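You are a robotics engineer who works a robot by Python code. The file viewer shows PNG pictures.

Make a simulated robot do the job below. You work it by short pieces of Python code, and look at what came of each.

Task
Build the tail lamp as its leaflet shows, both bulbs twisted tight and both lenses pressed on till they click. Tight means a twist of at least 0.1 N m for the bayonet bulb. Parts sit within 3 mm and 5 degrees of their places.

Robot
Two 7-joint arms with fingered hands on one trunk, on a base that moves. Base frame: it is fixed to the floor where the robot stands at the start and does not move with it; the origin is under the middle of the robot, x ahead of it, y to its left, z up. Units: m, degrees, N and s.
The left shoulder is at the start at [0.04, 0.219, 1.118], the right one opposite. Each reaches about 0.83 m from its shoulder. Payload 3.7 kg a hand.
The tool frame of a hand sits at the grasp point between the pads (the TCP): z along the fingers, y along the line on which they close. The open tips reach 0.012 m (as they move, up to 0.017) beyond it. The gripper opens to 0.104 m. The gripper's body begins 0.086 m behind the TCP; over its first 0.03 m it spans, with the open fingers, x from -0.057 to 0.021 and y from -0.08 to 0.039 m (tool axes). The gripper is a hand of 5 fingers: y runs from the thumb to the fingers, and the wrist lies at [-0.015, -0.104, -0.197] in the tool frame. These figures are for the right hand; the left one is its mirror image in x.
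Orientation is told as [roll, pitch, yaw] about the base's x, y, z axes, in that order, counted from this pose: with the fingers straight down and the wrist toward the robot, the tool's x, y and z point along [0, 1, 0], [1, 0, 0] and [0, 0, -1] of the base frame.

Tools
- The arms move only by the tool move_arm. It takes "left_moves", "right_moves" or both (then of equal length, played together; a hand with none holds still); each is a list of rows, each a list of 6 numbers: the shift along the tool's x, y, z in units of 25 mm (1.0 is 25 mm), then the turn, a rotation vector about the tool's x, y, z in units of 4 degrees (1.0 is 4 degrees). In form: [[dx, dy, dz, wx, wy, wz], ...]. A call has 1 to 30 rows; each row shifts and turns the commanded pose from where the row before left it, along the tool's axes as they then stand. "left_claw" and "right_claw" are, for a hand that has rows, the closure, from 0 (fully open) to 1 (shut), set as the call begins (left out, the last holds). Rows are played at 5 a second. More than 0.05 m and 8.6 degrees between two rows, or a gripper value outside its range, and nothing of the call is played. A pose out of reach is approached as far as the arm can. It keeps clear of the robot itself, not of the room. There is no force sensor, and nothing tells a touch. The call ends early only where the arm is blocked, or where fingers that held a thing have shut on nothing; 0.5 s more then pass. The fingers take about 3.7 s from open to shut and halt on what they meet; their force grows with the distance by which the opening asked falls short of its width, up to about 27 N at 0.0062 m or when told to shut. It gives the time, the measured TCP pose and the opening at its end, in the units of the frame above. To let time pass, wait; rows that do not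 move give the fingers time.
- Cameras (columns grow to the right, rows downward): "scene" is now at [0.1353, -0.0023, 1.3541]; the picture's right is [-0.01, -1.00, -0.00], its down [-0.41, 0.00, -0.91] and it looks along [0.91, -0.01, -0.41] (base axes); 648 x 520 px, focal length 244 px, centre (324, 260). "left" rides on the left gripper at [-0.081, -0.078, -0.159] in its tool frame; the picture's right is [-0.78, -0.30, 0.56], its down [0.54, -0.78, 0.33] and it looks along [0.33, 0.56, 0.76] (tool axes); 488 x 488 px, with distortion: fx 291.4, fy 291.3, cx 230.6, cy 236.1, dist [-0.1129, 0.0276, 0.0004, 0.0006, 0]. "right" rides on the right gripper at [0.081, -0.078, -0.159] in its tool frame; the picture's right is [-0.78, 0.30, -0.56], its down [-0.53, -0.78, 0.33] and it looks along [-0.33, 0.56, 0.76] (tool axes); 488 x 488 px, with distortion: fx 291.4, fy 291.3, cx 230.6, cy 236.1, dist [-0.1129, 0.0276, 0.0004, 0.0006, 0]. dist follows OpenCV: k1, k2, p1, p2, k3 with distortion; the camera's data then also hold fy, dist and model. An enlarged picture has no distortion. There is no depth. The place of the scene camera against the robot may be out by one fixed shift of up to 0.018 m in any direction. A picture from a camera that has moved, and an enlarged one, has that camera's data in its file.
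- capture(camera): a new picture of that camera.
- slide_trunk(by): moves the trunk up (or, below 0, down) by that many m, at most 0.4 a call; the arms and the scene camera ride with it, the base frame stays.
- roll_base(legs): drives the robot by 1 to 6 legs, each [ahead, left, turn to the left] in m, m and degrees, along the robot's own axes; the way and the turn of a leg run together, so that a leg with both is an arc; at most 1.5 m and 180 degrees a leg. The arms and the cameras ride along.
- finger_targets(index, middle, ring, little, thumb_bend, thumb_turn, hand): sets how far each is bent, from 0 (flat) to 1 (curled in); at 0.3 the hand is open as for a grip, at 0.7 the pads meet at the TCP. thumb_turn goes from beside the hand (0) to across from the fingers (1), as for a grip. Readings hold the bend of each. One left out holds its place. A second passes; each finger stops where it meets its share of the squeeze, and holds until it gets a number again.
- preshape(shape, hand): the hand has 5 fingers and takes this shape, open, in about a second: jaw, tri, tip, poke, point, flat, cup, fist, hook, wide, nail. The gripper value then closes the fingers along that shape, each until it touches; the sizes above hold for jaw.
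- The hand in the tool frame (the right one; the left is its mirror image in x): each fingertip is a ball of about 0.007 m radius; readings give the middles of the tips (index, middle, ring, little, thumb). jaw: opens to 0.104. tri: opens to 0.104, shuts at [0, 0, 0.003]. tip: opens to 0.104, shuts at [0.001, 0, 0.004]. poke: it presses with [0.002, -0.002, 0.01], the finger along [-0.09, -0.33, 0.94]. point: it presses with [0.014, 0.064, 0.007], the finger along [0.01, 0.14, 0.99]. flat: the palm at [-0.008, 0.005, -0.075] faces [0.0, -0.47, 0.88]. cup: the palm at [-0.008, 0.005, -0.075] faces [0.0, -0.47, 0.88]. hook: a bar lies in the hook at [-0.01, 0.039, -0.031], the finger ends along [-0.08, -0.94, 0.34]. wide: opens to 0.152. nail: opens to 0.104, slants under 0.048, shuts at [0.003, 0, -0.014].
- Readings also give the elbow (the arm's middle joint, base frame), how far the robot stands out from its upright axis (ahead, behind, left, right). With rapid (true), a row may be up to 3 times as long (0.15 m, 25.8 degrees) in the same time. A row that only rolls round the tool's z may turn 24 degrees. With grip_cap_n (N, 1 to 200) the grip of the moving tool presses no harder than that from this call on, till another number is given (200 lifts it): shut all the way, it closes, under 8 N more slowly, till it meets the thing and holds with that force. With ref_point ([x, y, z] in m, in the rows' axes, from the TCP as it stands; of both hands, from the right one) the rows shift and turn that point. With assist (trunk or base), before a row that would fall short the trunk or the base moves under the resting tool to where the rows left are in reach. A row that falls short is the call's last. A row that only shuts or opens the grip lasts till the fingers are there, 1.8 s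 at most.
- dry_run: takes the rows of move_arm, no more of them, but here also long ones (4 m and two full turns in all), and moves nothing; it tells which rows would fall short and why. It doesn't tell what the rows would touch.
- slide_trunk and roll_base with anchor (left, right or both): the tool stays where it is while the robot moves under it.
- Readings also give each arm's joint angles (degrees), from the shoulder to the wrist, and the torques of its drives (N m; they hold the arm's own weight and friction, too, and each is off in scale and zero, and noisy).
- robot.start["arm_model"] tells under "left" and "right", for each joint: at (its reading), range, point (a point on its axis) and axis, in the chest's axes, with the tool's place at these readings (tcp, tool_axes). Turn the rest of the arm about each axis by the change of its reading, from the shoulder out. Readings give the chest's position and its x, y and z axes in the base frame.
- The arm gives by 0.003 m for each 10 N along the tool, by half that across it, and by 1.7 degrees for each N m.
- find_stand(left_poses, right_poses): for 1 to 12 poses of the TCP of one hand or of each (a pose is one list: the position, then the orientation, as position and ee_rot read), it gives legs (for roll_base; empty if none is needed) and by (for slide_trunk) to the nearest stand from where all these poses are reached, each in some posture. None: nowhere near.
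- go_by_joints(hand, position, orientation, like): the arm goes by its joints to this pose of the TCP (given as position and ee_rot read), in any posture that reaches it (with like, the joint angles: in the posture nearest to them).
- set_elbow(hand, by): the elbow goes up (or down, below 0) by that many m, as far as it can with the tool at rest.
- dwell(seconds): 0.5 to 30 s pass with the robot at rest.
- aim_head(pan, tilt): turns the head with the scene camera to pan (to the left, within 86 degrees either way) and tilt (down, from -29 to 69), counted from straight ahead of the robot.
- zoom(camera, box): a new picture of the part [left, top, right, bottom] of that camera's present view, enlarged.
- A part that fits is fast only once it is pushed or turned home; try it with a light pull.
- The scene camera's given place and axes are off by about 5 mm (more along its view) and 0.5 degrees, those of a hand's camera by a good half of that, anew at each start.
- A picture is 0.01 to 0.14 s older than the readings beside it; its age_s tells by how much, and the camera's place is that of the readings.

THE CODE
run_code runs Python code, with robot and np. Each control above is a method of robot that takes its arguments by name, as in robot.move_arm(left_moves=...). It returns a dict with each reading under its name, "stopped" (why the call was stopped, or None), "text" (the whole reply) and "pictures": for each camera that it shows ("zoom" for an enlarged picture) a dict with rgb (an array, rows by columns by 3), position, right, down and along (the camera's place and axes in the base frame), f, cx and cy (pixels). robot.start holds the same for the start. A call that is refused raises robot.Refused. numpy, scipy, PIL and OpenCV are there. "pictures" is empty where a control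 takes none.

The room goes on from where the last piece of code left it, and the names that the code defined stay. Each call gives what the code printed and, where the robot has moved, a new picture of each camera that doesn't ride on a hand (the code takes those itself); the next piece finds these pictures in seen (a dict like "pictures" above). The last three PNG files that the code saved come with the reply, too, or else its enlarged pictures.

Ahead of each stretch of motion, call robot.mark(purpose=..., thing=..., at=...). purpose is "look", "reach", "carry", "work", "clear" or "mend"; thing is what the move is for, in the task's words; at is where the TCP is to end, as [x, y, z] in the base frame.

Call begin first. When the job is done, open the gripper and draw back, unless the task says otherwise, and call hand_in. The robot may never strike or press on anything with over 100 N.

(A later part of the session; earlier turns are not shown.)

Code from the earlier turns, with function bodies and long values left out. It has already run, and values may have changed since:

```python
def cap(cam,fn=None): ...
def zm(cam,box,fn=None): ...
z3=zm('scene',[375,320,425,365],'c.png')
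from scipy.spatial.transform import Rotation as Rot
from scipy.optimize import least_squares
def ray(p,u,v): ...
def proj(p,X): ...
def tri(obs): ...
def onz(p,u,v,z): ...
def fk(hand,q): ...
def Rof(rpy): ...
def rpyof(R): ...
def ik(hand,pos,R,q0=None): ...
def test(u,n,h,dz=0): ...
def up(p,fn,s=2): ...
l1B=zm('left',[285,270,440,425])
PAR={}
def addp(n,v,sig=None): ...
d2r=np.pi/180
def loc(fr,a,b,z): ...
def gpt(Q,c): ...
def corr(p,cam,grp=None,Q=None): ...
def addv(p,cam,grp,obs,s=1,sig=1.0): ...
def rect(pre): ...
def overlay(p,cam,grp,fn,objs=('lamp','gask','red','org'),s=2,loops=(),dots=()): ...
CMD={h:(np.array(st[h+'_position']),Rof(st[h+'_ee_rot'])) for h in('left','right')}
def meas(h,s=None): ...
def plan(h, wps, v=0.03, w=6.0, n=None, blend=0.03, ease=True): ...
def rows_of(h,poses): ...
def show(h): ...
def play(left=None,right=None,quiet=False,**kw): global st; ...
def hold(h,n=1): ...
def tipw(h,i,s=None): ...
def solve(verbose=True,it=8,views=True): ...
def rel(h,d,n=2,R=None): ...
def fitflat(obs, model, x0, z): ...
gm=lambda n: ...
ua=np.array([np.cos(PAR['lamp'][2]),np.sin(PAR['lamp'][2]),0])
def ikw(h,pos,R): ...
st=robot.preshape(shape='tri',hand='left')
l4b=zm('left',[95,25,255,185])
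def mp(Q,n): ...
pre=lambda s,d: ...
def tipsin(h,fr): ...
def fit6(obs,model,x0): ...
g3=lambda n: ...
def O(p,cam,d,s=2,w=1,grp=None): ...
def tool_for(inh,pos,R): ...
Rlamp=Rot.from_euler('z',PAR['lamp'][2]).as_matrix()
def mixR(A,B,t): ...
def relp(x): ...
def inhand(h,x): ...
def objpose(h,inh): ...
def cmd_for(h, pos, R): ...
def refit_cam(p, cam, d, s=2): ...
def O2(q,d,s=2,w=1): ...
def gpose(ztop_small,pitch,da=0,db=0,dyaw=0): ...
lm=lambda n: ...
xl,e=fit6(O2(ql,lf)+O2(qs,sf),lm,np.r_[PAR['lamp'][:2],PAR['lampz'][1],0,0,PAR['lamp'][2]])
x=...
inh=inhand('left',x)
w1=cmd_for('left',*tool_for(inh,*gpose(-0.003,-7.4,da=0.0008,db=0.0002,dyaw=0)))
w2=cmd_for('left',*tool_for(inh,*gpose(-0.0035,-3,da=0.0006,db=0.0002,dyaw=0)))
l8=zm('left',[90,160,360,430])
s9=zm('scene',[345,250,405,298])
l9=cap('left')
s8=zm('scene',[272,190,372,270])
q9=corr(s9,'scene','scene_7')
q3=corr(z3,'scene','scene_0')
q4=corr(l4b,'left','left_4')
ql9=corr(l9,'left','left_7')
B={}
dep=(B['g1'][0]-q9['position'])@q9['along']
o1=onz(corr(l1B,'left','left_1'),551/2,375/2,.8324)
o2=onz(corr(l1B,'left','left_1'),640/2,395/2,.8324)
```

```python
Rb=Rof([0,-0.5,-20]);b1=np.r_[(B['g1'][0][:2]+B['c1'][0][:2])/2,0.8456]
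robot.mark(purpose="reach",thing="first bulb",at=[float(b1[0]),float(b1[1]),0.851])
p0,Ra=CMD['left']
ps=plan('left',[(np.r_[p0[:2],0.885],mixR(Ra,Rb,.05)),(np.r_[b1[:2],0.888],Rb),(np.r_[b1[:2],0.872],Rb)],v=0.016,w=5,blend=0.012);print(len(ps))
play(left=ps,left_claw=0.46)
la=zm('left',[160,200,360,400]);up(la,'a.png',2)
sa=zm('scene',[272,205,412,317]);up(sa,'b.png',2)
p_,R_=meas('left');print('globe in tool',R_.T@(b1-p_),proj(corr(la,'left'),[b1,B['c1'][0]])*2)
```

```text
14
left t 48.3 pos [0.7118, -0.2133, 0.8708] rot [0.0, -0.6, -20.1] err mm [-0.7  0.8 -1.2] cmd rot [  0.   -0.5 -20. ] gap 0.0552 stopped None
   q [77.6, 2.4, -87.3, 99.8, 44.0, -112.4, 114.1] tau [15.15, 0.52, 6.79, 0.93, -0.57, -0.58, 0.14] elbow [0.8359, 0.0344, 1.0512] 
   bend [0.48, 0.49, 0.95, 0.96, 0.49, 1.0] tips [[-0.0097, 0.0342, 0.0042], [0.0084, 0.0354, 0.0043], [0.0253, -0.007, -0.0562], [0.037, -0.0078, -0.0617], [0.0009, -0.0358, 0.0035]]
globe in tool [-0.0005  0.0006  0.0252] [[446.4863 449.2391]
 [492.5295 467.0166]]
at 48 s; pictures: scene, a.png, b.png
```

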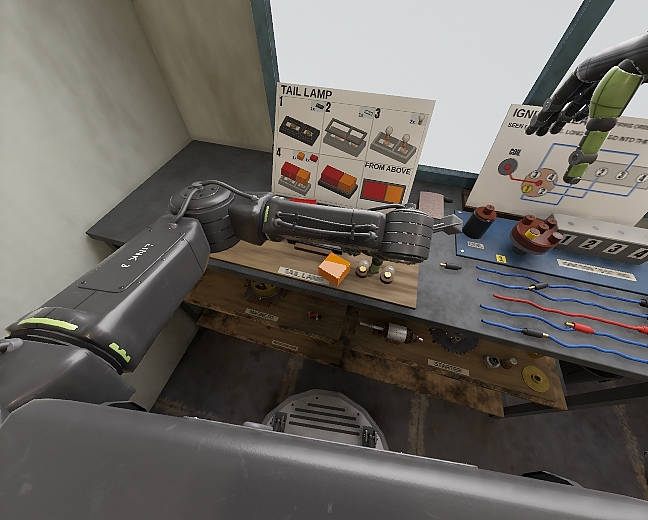

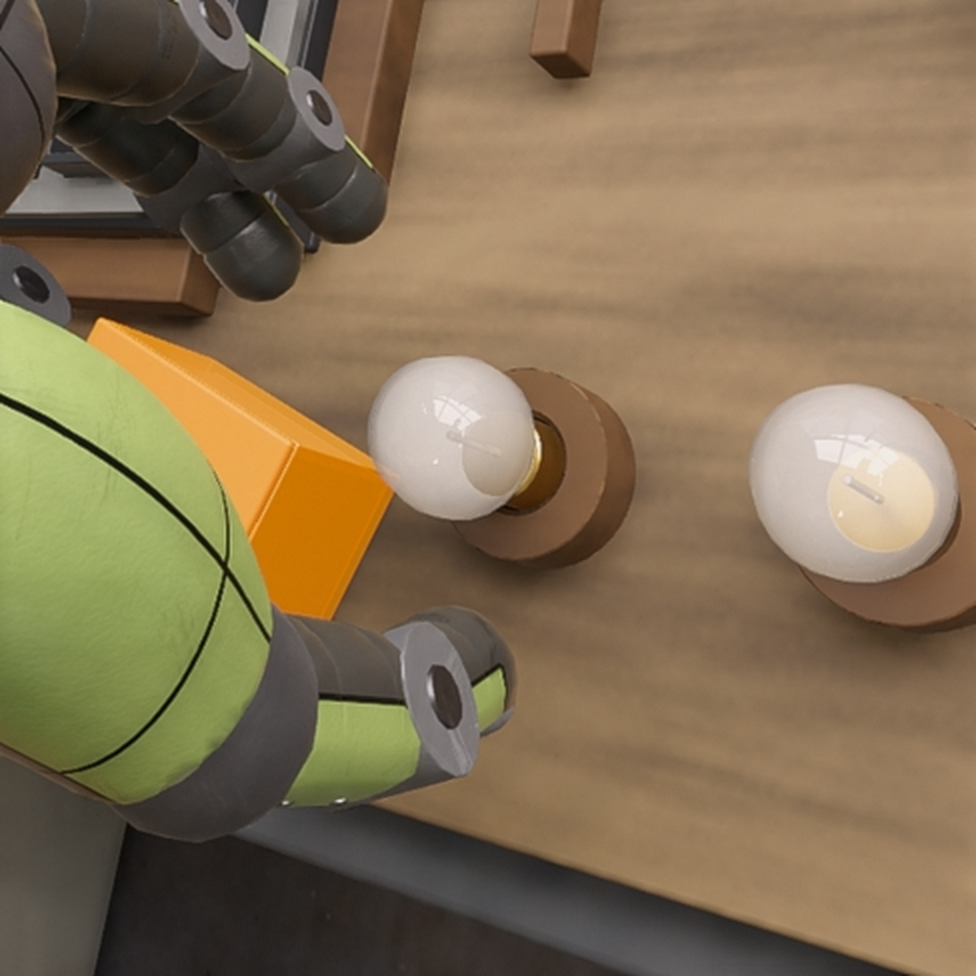

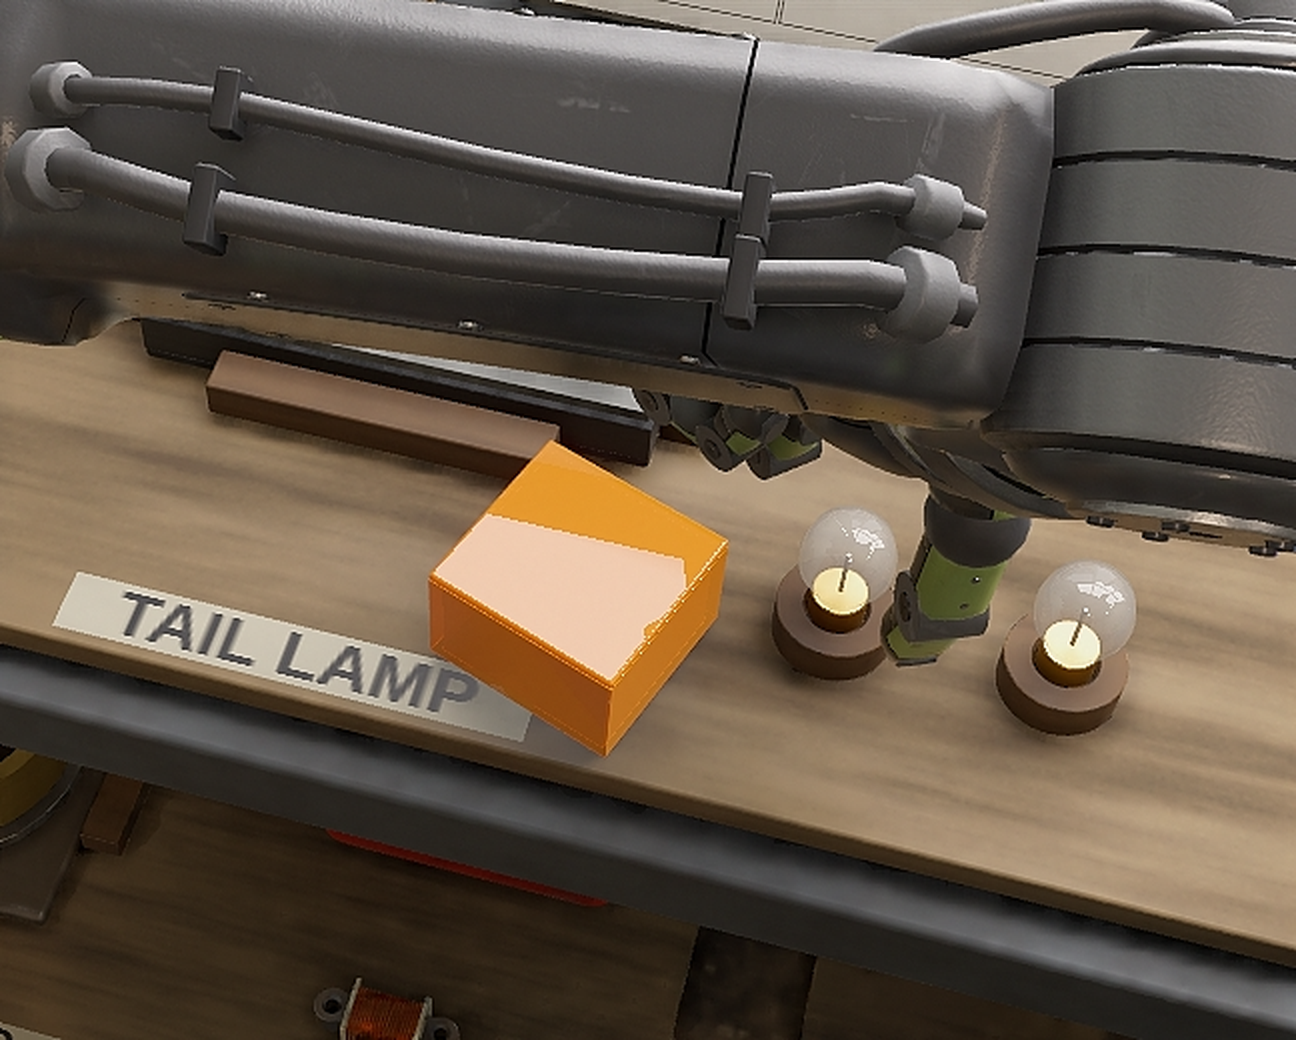

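```python
def zm(cam,box,fn=None):
    global st
    r=robot.zoom(camera=cam,box=[int(round(b)) for b in box]);p=r['pictures']['zoom']
    if 'left_position' in r: st={**st,**{k:v for k,v in r.items() if k not in('pictures','stopped')}}
    return p
la2=zm('left',[160,200,360,400]);print(la2['position'],la['position'],la2['along'],la['along'],la2['f'],st['time_s']);show('left')
overlay(la2,'left',None,'a.png',dots=[b1,B['c1'][0],B['g2'][0],B['c2'][0]],objs=('lamp','org'))
```

```text
[ 0.6104 -0.2617  1.028 ] [ 0.6104 -0.2617  1.028 ] [ 0.645   0.1207 -0.7547] [ 0.645   0.1207 -0.7547] 675.5 48.3
left t 48.3 pos [0.7118, -0.2133, 0.8708] rot [0.0, -0.6, -20.1] err mm [-0.7  0.8 -1.2] cmd rot [  0.   -0.5 -20. ] gap 0.0552 stopped None
   q [77.6, 2.4, -87.3, 99.8, 44.0, -112.4, 114.1] tau [15.15, 0.52, 6.79, 0.93, -0.57, -0.58, 0.14] elbow [0.8359, 0.0344, 1.0512] 
   bend [0.48, 0.49, 0.95, 0.96, 0.49, 1.0] tips [[-0.0097, 0.0342, 0.0042], [0.0084, 0.0354, 0.0043], [0.0253, -0.007, -0.0562], [0.037, -0.0078, -0.0617], [0.0009, -0.0358, 0.0035]]
at 48 s; pictures: a.png
```

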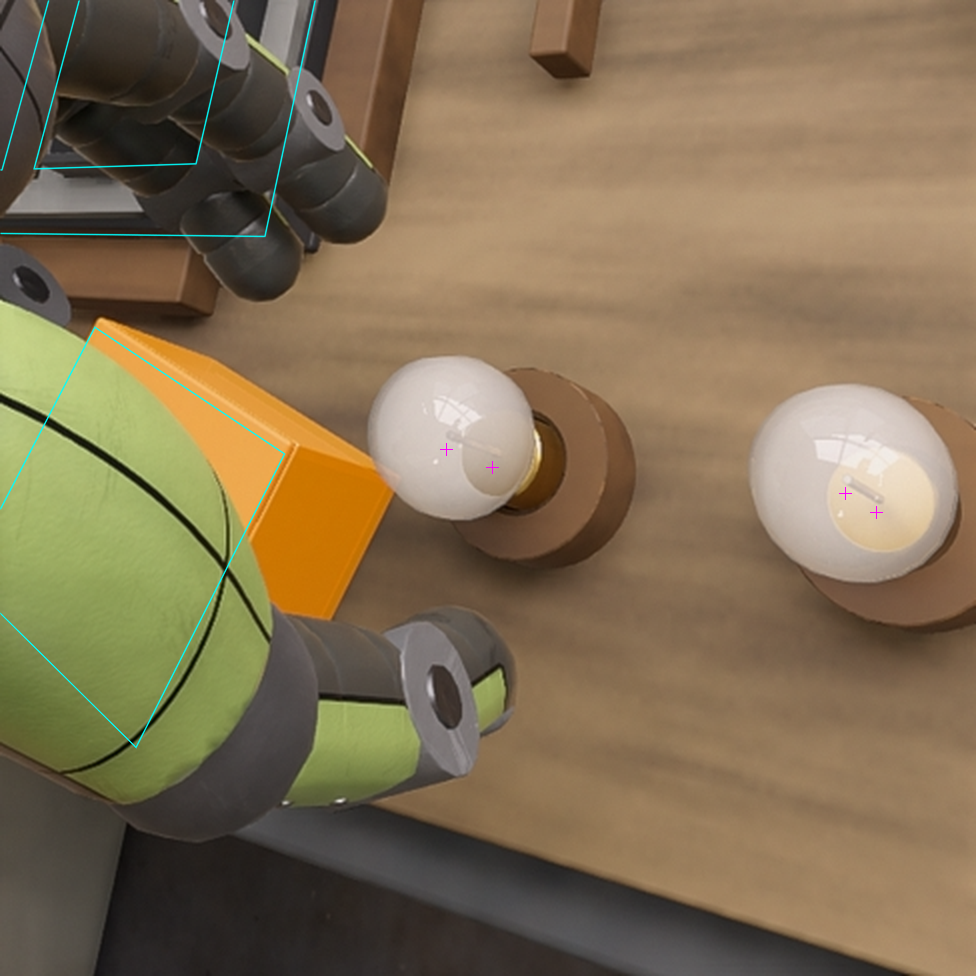

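```python
g=onz(corr(la2,'left'),452/2,438/2,0.8456);p_,R_=meas('left');print(g,R_.T@(g-p_))
t=cmd_for('left',g-Rb@np.array([0,0.0006,0.0052]),Rb)
play(left=plan('left',[(t[0],Rb)],v=0.006),left_claw=0.66)
la=zm('left',[170,210,310,350]);up(la,'a.png',2)
sa=zm('scene',[335,240,405,296]);up(sa,'b.png',1)
```

```text
[ 0.713  -0.216   0.8456] [-0.0021  0.0018  0.0252]
left t 49.6 pos [0.7122, -0.2157, 0.8501] rot [0.0, -0.6, -20.1] err mm [-0.9  0.8 -1.9] cmd rot [  0.   -0.5 -20. ] gap 0.0352 stopped None
   q [82.6, 2.0, -95.7, 98.5, 49.5, -105.2, 119.7] tau [15.86, 1.01, 7.18, 0.91, -0.54, -0.68, 0.2] elbow [0.8389, 0.0282, 1.0776] 
   bend [0.56, 0.56, 0.95, 0.96, 0.57, 1.0] tips [[-0.0087, 0.0255, 0.0048], [0.0087, 0.0246, 0.0034], [0.0251, -0.0076, -0.0547], [0.0358, -0.008, -0.0627], [-0.0002, -0.0252, 0.0025]]
at 50 s; pictures: scene, a.png, b.png
```

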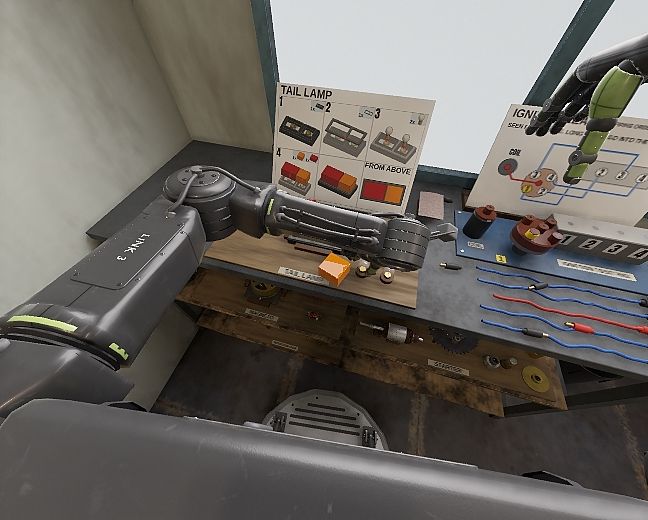

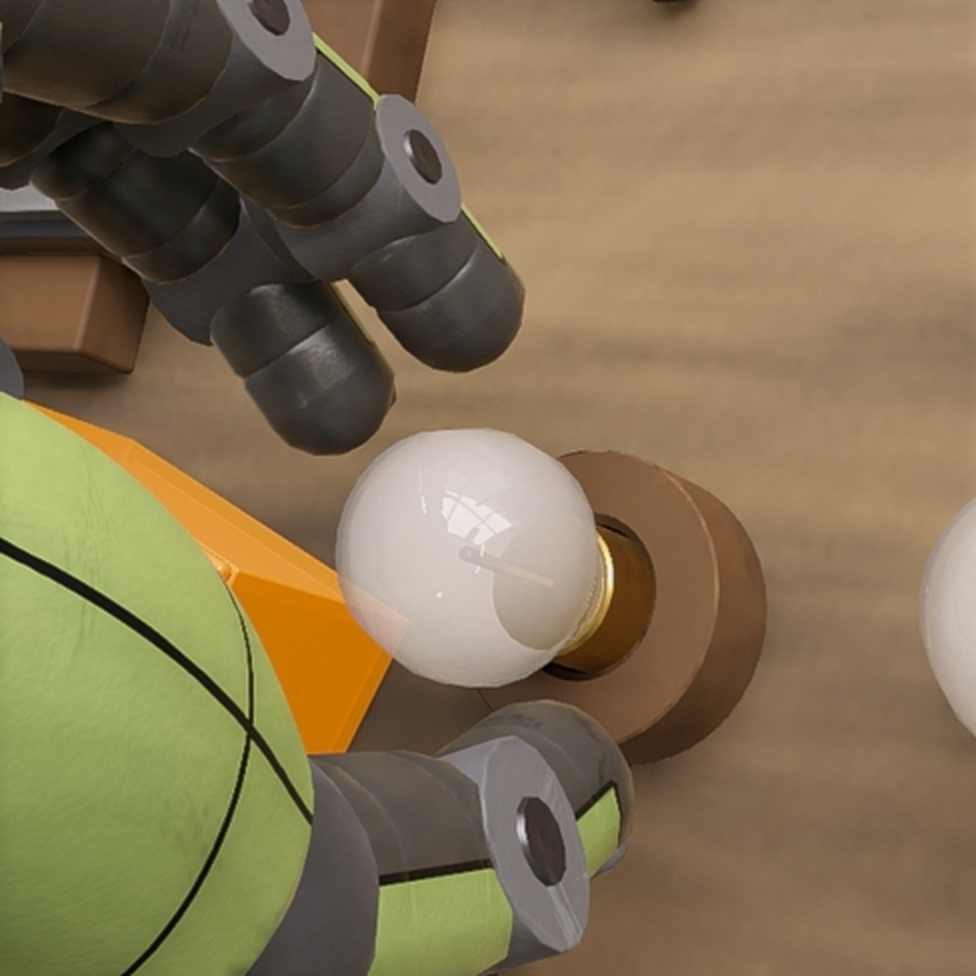

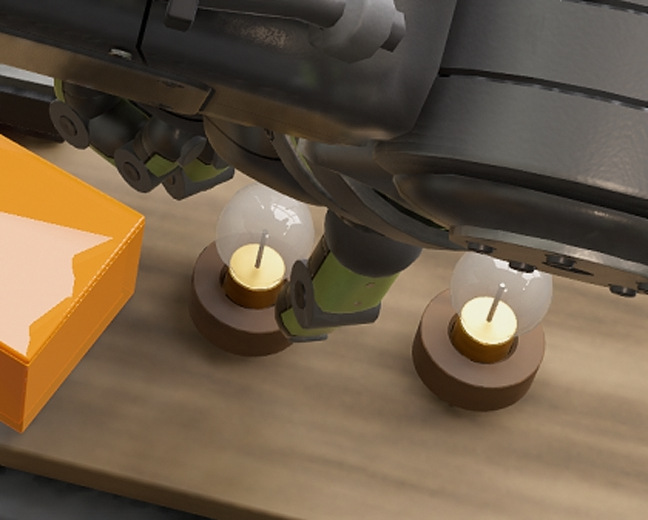

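```python
q=corr(la,'left');g=onz(q,467/2,558/2,0.8456);p_,R_=meas('left');gt=R_.T@(g-p_);print(gt,'radius',130/2*np.linalg.norm(g-q['position'])/q['f'])
print(proj(q,[tipw('left',i) for i in(0,1,4)])*2)
if np.abs(gt[:2]).max()<0.002:
    play(left=hold('left',1),left_claw=0.88,grip_cap_n=12)
    la=zm('left',[170,210,310,350]);up(la,'a.png',2)
    sa=zm('scene',[335,240,405,296]);up(sa,'b.png',1)
```

```text
[-0.0007 -0.0015  0.0045] radius 0.012875649828107441
[[447.8336 292.3461]
 [315.124  380.7979]
 [532.7052 788.8599]]
left t 51.1 pos [0.7123, -0.2157, 0.8504] rot [0.0, -0.6, -20.1] err mm [-0.8  0.8 -1.6] cmd rot [  0.   -0.5 -20. ] gap 0.0182 stopped None
   q [82.6, 2.0, -95.6, 98.5, 49.5, -105.3, 119.7] tau [15.51, 0.5, 7.0, 0.67, -0.6, -0.78, 0.17] elbow [0.8359, 0.028, 1.0751] 
   bend [0.63, 0.64, 0.99, 1.0, 0.63, 1.0] tips [[-0.0091, 0.0159, 0.0043], [0.0086, 0.0161, 0.003], [0.0246, -0.0062, -0.0609], [0.0363, -0.0072, -0.0672], [-0.0002, -0.0167, 0.0027]]
at 51 s; pictures: scene, a.png, b.png
```

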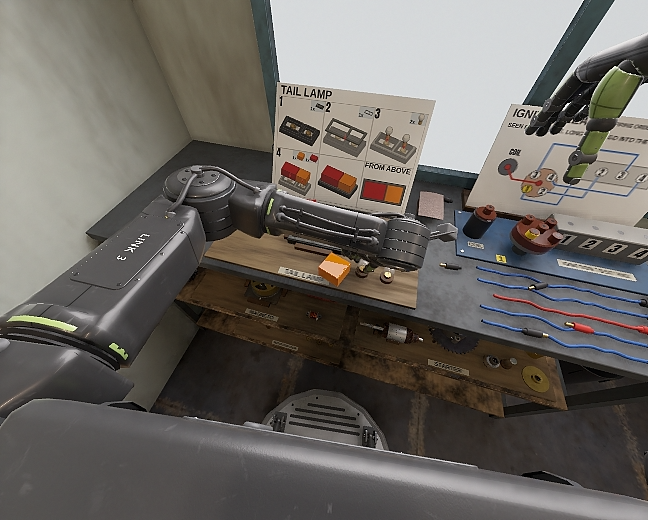

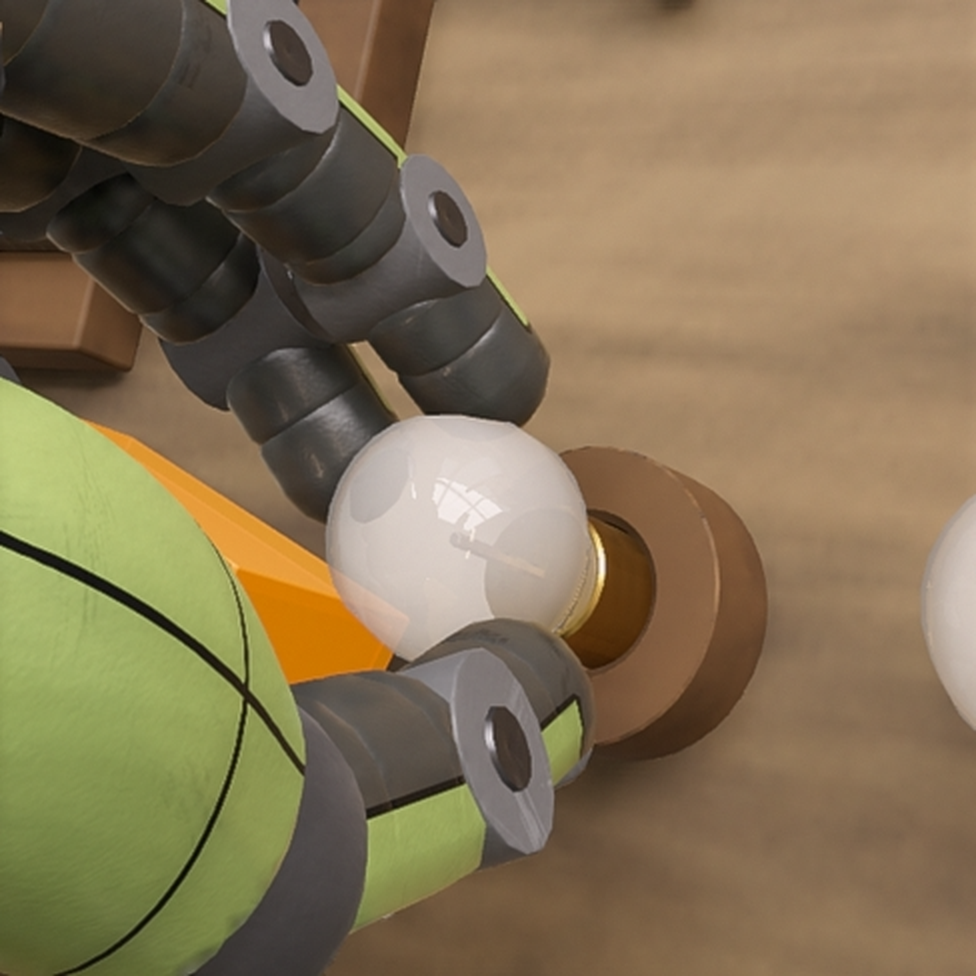

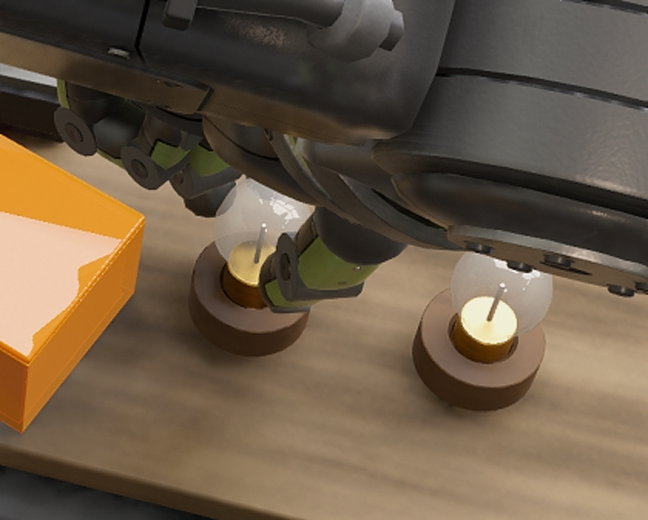

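```python
sk=mp(PAR,'sockL')
robot.mark(purpose="carry",thing="first bulb",at=[float(sk[0]),float(sk[1]),0.855])
p0,Ra=CMD['left']
ps=plan('left',[(np.r_[p0[:2],0.908],Rb),(np.r_[sk[:2],0.908],Rb),(np.r_[sk[:2],0.881],Rb)],v=0.016,blend=0.014);print(len(ps))
play(left=ps)
la=zm('left',[170,205,340,375]);up(la,'a.png',2)
sa=zm('scene',[277,200,357,264]);up(sa,'b.png',2)
```

```text
20
left t 55.5 pos [0.888, -0.1771, 0.8794] rot [0.1, -0.6, -20.1] err mm [-0.4  1.3 -1.6] cmd rot [  0.   -0.5 -20. ] gap 0.0172 stopped None
   q [92.4, 26.4, -99.7, 100.4, 53.4, -88.6, 102.9] tau [16.56, 0.7, 7.36, -0.49, -0.78, -0.45, 0.2] elbow [0.9166, 0.1363, 1.1263] 
   bend [0.63, 0.64, 1.0, 1.0, 0.63, 1.0] tips [[-0.0085, 0.0151, 0.0041], [0.0094, 0.0157, 0.0032], [0.0248, -0.0044, -0.0664], [0.0373, -0.0052, -0.0712], [0.0012, -0.0153, 0.0026]]
at 56 s; pictures: scene, a.png, b.png
```

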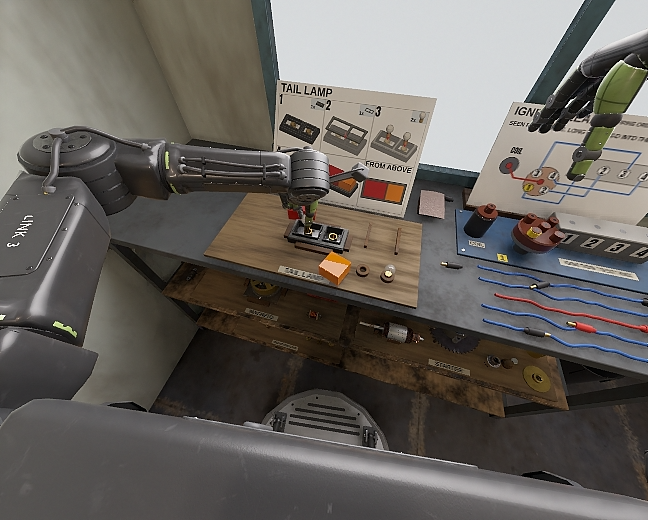

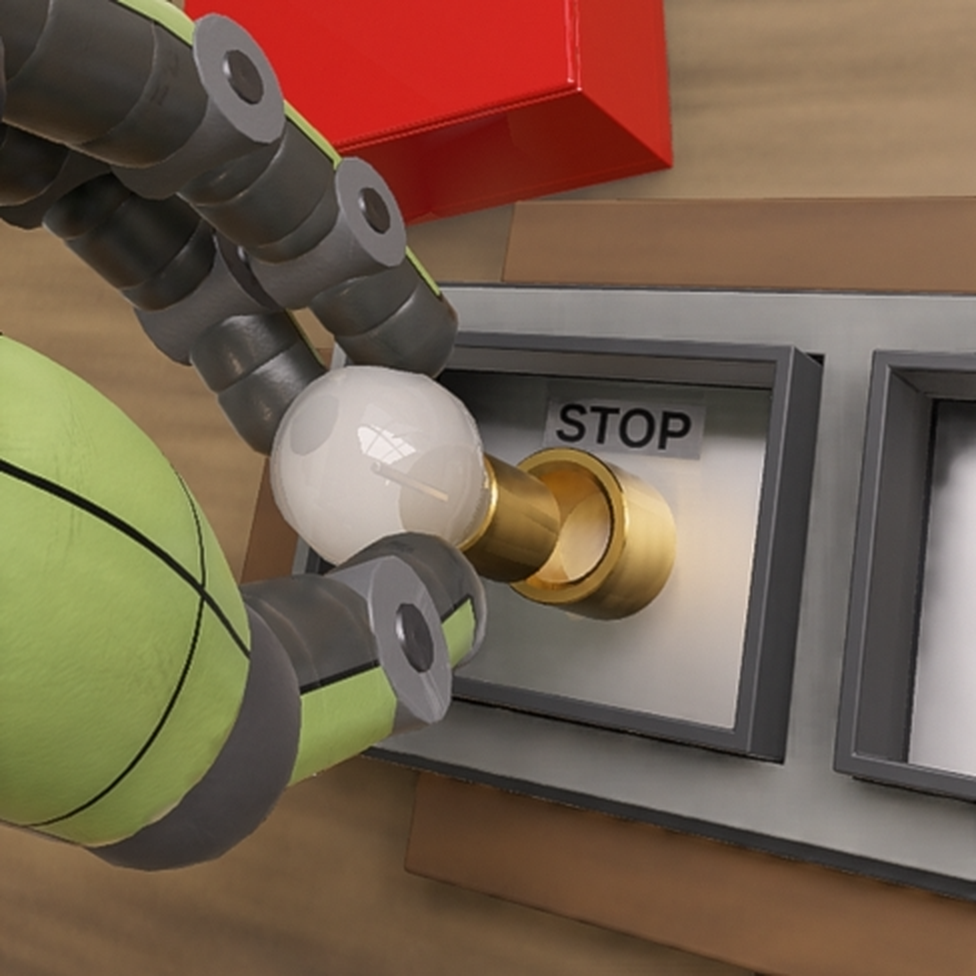

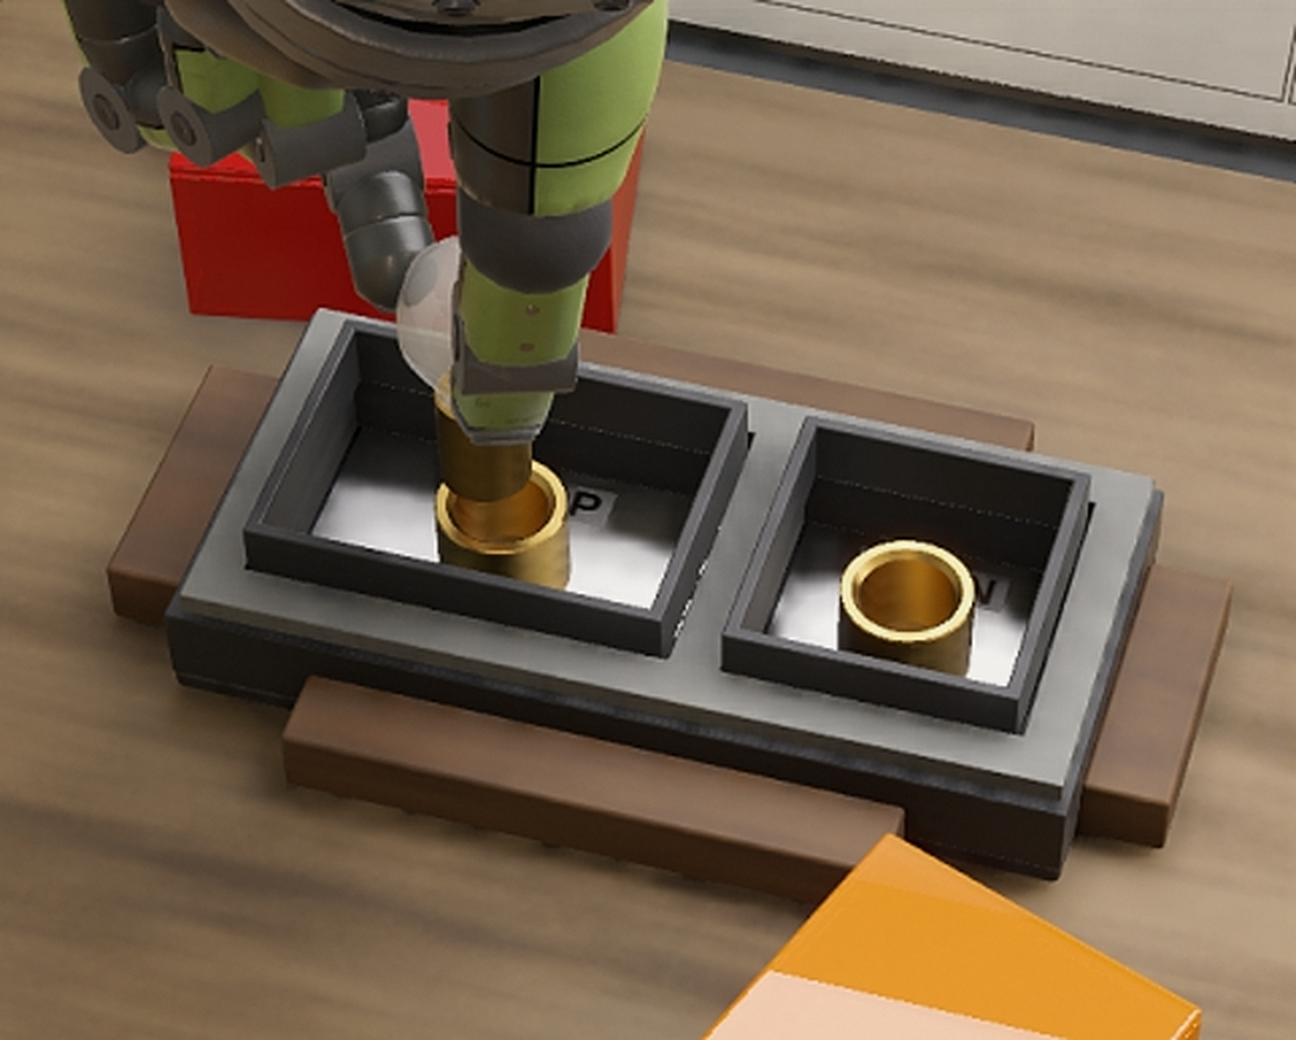

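```python
def refit_cam(p,cam,d,s=2):
    ks=list(d);X=np.array([mp(PAR,k) for k in ks]);uv=np.array([d[k] for k in ks])/s;sg=np.array([.0012]*3+[.12*d2r]*3)
    def q(x): Q=dict(PAR);Q['n_tmp']=x*sg;return corr(p,cam,'tmp',Q)
    r=least_squares(lambda x:np.r_[((proj(q(x),X)-uv)/.7).ravel(),x],np.zeros(6));print(cam,'refit',r.x.round(1),'res',(r.fun[:-6]*.7).round(1));return q(r.x)
def fitbulb(obs,g0,s=2):
    # obs: (q,kind,u,v); kinds: g centre, f filament foot, gs globe outline, cb cap bottom rim, cs cap side
    def f(x):
        g=x[:3];ax=np.array([x[3],x[4],-1]);ax/=np.linalg.norm(ax);r=[]
        for q,k,u,v in obs:
            o,d=ray(q,u/s,v/s)
            if k=='g': r+=list(np.cross(g-o,d))
            elif k=='f': r+=list(np.cross(g+0.015*ax-o,d))
            elif k=='gs': r.append(np.linalg.norm(np.cross(g-o,d))-0.0126)
            elif k=='cs': n=np.cross(d,ax);r.append(abs((g-o)@n)/np.linalg.norm(n)-x[6])
            elif k=='cb': c=g+x[5]*ax;X=o+d*((c-o)@ax)/(d@ax);r.append(np.linalg.norm(X-c)-x[6])
        return np.r_[np.array(r)*1000,(x[5]-.0325)*100,(x[6]-.0074)*500]
    r=least_squares(f,np.r_[g0,0,0,.033,.0074],x_scale=1e-3);x=r.x;ax=np.array([x[3],x[4],-1]);ax/=np.linalg.norm(ax)
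    print('globe',x[:3],'tilt deg',np.degrees(ax[:2]).round(1),'len',x[5].round(4),'r',x[6].round(4),'rms',np.sqrt((r.fun**2).mean()).round(2));return x[:3],ax,x[5]
ql=refit_cam(la,'left',{'sockL':(558,526),'L_back_right':(793,345),'L_front_right':(747,754),'S_back_left':(873,349),'S_front_left':(834,769)})
qs=refit_cam(sa,'scene',{'sockL':(501,505),'sockS':(908,591),'L_back_right':(746,403),'L_front_right':(663,624),'S_back_left':(805,415),'S_front_left':(721,636),'L_front_left':(243,529),'L_back_left':(345,320),'S_front_right':(1018,702),'S_back_right':(1091,473)})
ob=[(ql,'g',379,470),(ql,'f',447,498)]+[(ql,'cb',*p) for p in[(560,526),(551,557),(530,576),(548,489)]]+[(ql,'cs',500,460),(ql,'cs',480,573)]+[(qs,'gs',*p) for p in[(397,318),(412,264),(450,237),(412,366)]]+[(qs,'cb',*p) for p in[(460,495),(487,502),(515,493)]]+[(qs,'cs',436,415),(qs,'cs',441,465),(qs,'cs',531,455)]
g,ax,Lb=fitbulb(ob,sk+[0,0,.042]);tip=g+Lb*ax;print('cap bottom - socket',(tip-sk)*1000,'globe-socket',(g-sk)*1000)
p_,R_=meas('left');print(R_.T@(g-p_))
print('floor z', [ (z,proj(ql,sk*[1,1,0]+[0,0,z]-0.0105*ua)[0]*2) for z in(.814,.816,.818)])
```

```text
left refit [ 0.1 -0.1  0.5  0.4 -0.1  0.4] res [-0.3 -0.6 -0.9  0.6 -0.3 -0.9  1.   0.4  0.5  0.5]
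scene refit [ 0.1 -0.6  0.1 -0.3  0.5 -0. ] res [ 0.2  0.3 -0.3  0.8 -0.7 -0.2 -2.5 -1.4  1.1  0.3  1.  -0.3 -0.   0.9  0.4 -0.1  0.6 -1.1  0.2  0.9]
globe [ 0.8891 -0.1768  0.8756] tilt deg [-1.9  1.6] len 0.0326 r 0.0073 rms 0.17
cap bottom - socket [-0.4255  2.4911 10.5276] globe-socket [ 0.6512  1.5948 43.1393]
[0.0006 0.0009 0.0038]
floor z [(0.814, array([680.591 , 555.0708])), (0.816, array([674.9259, 552.8285])), (0.818, array([669.1868, 550.5568]))]
at 56 s; pictures: none, as the robot has not moved
```

```python
def align(ax):
    v=np.cross(ax,[0,0,-1]);return Rot.from_rotvec(v).as_matrix()
def bulb_cmd(g,ax,Lb,tip_to):
    p_,R_=meas('left');A=align(ax);tip=g+Lb*ax
    return cmd_for('left',tip_to+A@(p_-tip),A@R_)
p_,R_=meas('left');bt=(R_.T@(g-p_),R_.T@ax)
def bulbnow():
    p_,R_=meas('left');return p_+R_@bt[0],R_@bt[1]
t=bulb_cmd(g,ax,Lb,sk+[0,0,0.002])
play(left=plan('left',[t],n=4,ease=False,blend=0))
g,ax=bulbnow();print((g+Lb*ax-sk)*1000,np.degrees(ax[:2]))
la=zm('left',[190,235,300,345]);up(la,'a.png',2)
sa=zm('scene',[287,208,337,248]);up(sa,'b.png',2)
```

```text
left t 56.7 pos [0.8866, -0.1799, 0.8718] rot [-0.9, -2.9, -20.0] err mm [-1.  -0.  -0.7] cmd rot [ -0.8  -2.8 -20. ] gap 0.0172 stopped None
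   q [91.3, 26.2, -100.7, 101.5, 49.7, -88.3, 105.5] tau [16.6, 0.88, 7.2, -0.22, -0.83, -0.61, 0.21] elbow [0.9181, 0.1353, 1.1168] 
   bend [0.63, 0.64, 1.0, 1.0, 0.63, 1.0] tips [[-0.0085, 0.0151, 0.0041], [0.0094, 0.0157, 0.0032], [0.0248, -0.0044, -0.0664], [0.0373, -0.0052, -0.0712], [0.0012, -0.0153, 0.0026]]
[-0.6699 -1.4071  2.9263] [-0.0734 -0.1549]
at 57 s; pictures: scene, a.png, b.png
```

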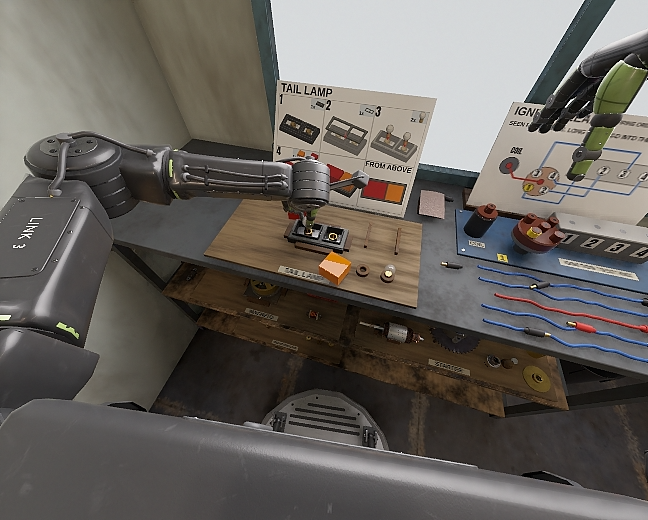

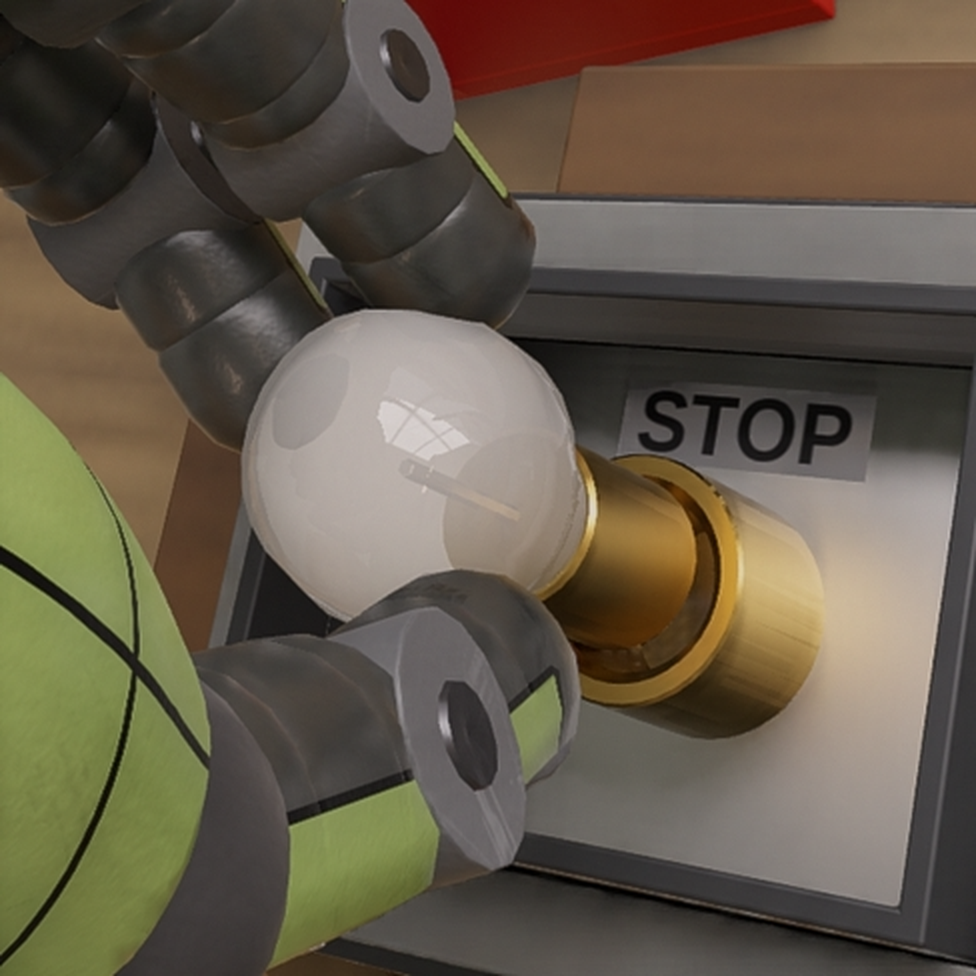

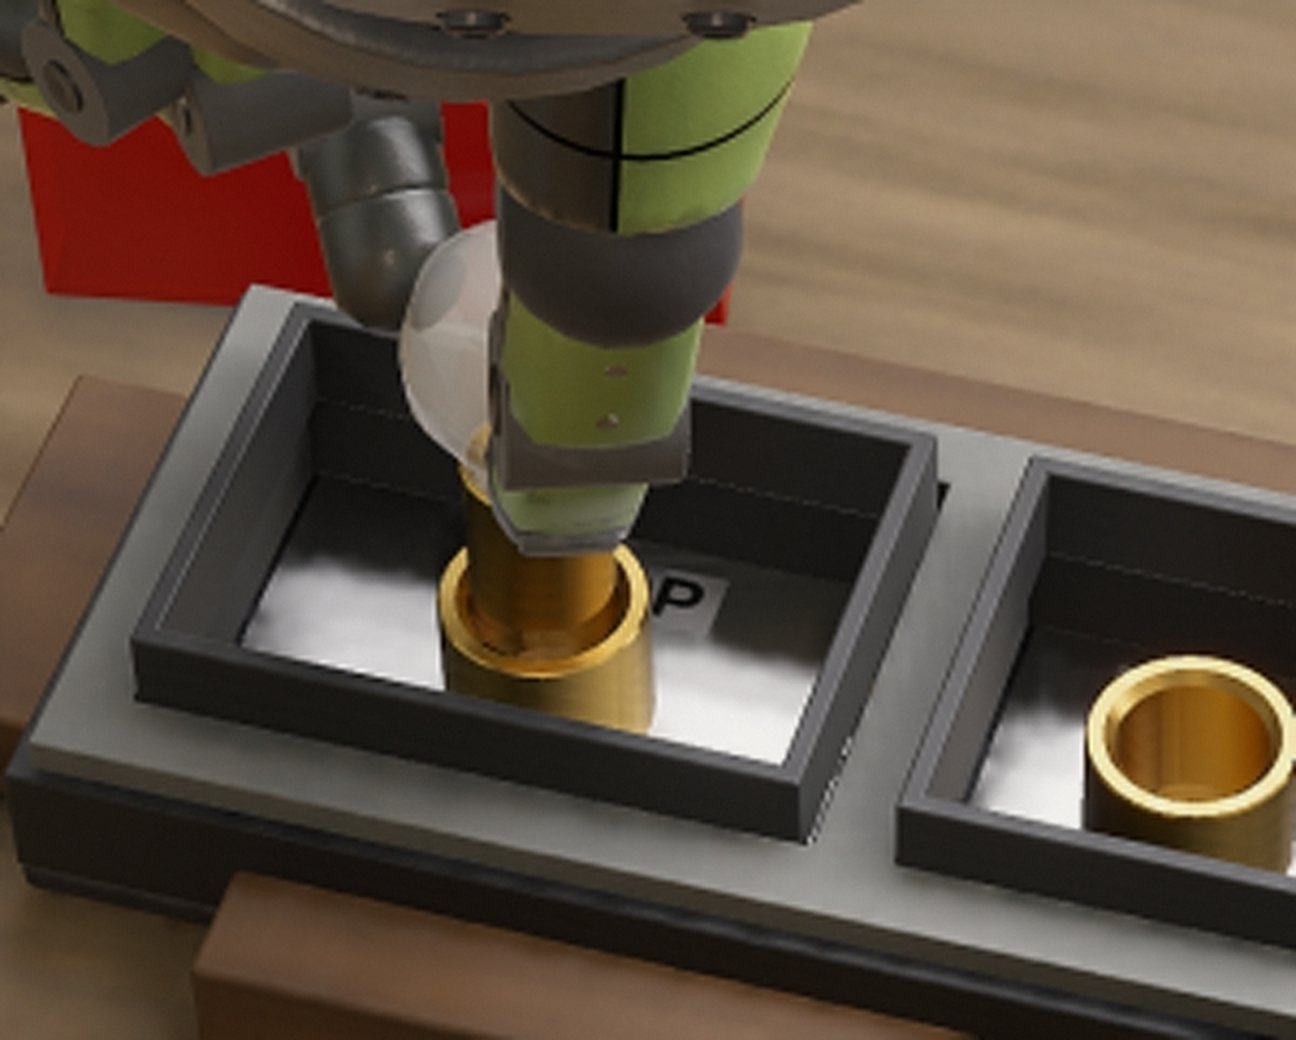

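```python
p0,Ra=CMD['left']
play(left=plan('left',[(p0+[0.0002,0.0008,-0.002],Ra),(p0+[0.0002,0.0008,-0.015],Ra)],v=0.003,ease=False,blend=0))
g,ax=bulbnow();print((g+Lb*ax-sk)*1000,np.degrees(ax[:2]))
la=zm('left',[190,235,300,345]);up(la,'a.png',2)
sa=zm('scene',[287,208,337,248]);up(sa,'b.png',1)
```

```text
left t 58.2 pos [0.8884, -0.1779, 0.857] rot [-0.9, -2.9, -20.0] err mm [ 0.6  1.2 -0.5] cmd rot [ -0.8  -2.8 -20. ] gap 0.0178 stopped None
   q [89.7, 26.2, -101.4, 101.4, 48.1, -87.6, 106.3] tau [16.48, 0.78, 7.29, -0.11, -0.85, -0.49, 0.22] elbow [0.9184, 0.1399, 1.1078] 
   bend [0.64, 0.64, 1.0, 1.0, 0.63, 1.0] tips [[-0.0085, 0.0151, 0.0041], [0.0094, 0.0149, 0.004], [0.0248, -0.0044, -0.0664], [0.0373, -0.0052, -0.0712], [-0.0004, -0.0162, 0.0025]]
[  1.1301   0.5929 -11.8737] [-0.0734 -0.1549]
at 58 s; pictures: scene, a.png, b.png
```

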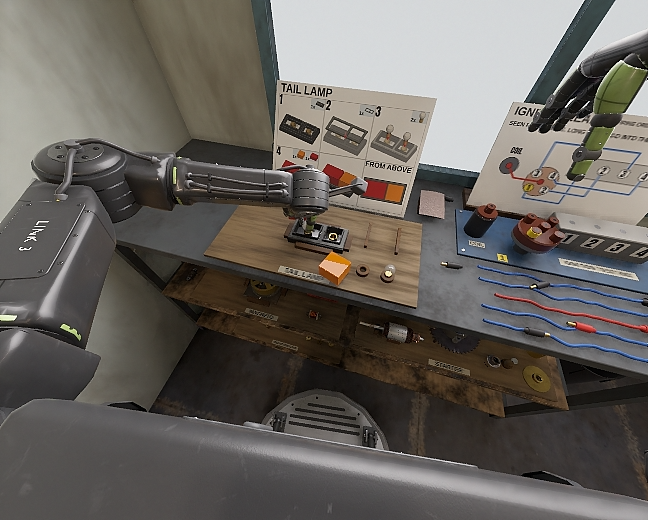

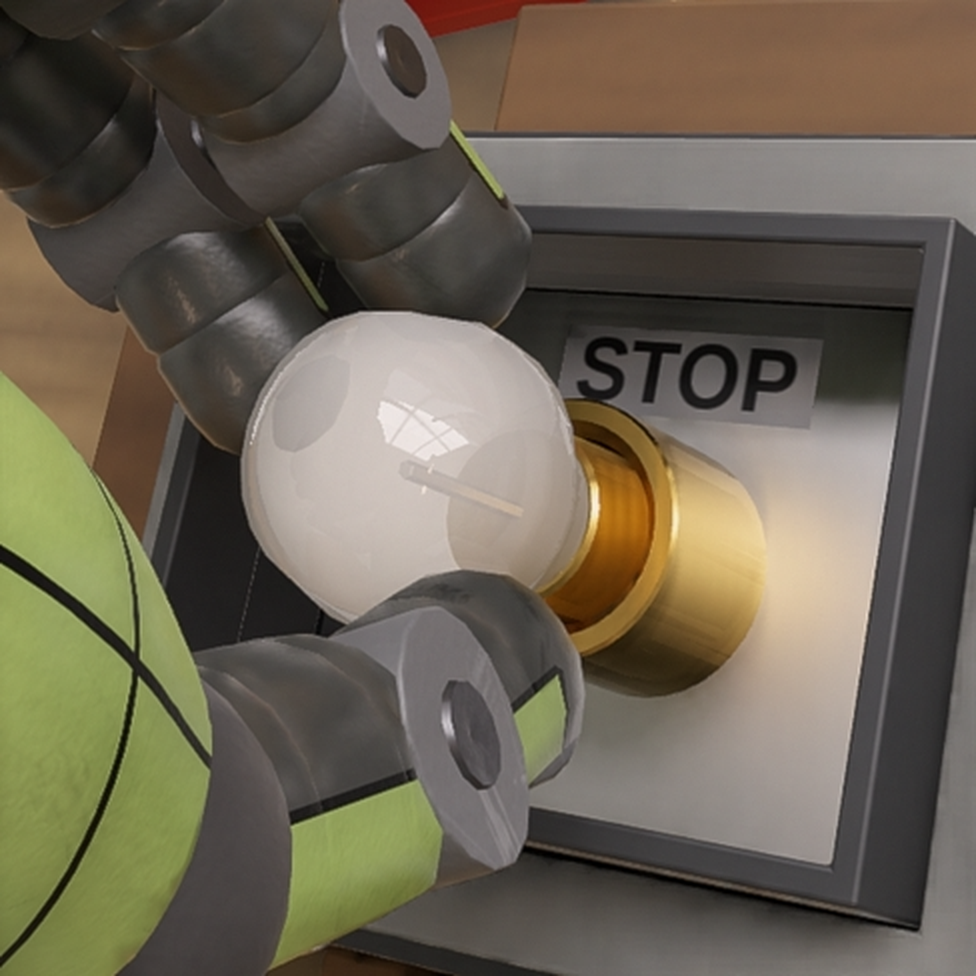

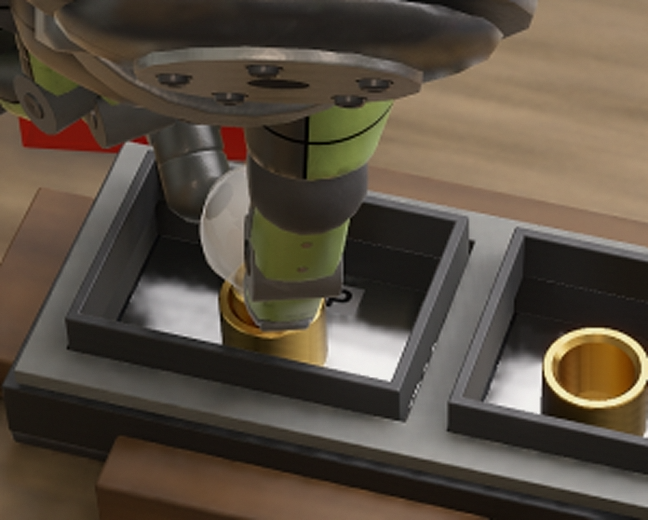

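```python
robot.mark(purpose="work",thing="first bulb",at=[float(sk[0]),float(sk[1]),0.852])
play(left=rel('left',[-0.0004,-0.0002,-0.0075],n=3),left_claw=0.92,grip_cap_n=16)
g,ax=bulbnow();print((g+Lb*ax-sk)*1000,np.degrees(ax[:2]))
BOX=[190,235,300,345]
la=zm('left',BOX);up(la,'a.png',2);frames=[la]
```

```text
left t 59.0 pos [0.887, -0.178, 0.8554] rot [-1.0, -3.2, -20.0] err mm [-0.4  1.3  5.4] cmd rot [ -0.8  -2.8 -20. ] gap 0.0186 stopped None
   q [89.3, 26.0, -101.5, 101.0, 47.5, -87.4, 106.4] tau [12.23, 0.61, 4.69, -0.33, -0.05, -0.15, 0.15] elbow [0.9133, 0.1377, 1.1023] 
   bend [0.64, 0.64, 1.0, 1.0, 0.63, 1.0] tips [[-0.0082, 0.0155, 0.0041], [0.0088, 0.0154, 0.0026], [0.0248, -0.0044, -0.0664], [0.0373, -0.0052, -0.0712], [-0.0004, -0.0162, 0.0025]]
[ -0.1124   0.3679 -13.4685] [ 0.1743 -0.3513]
at 59 s; pictures: scene, a.png
```

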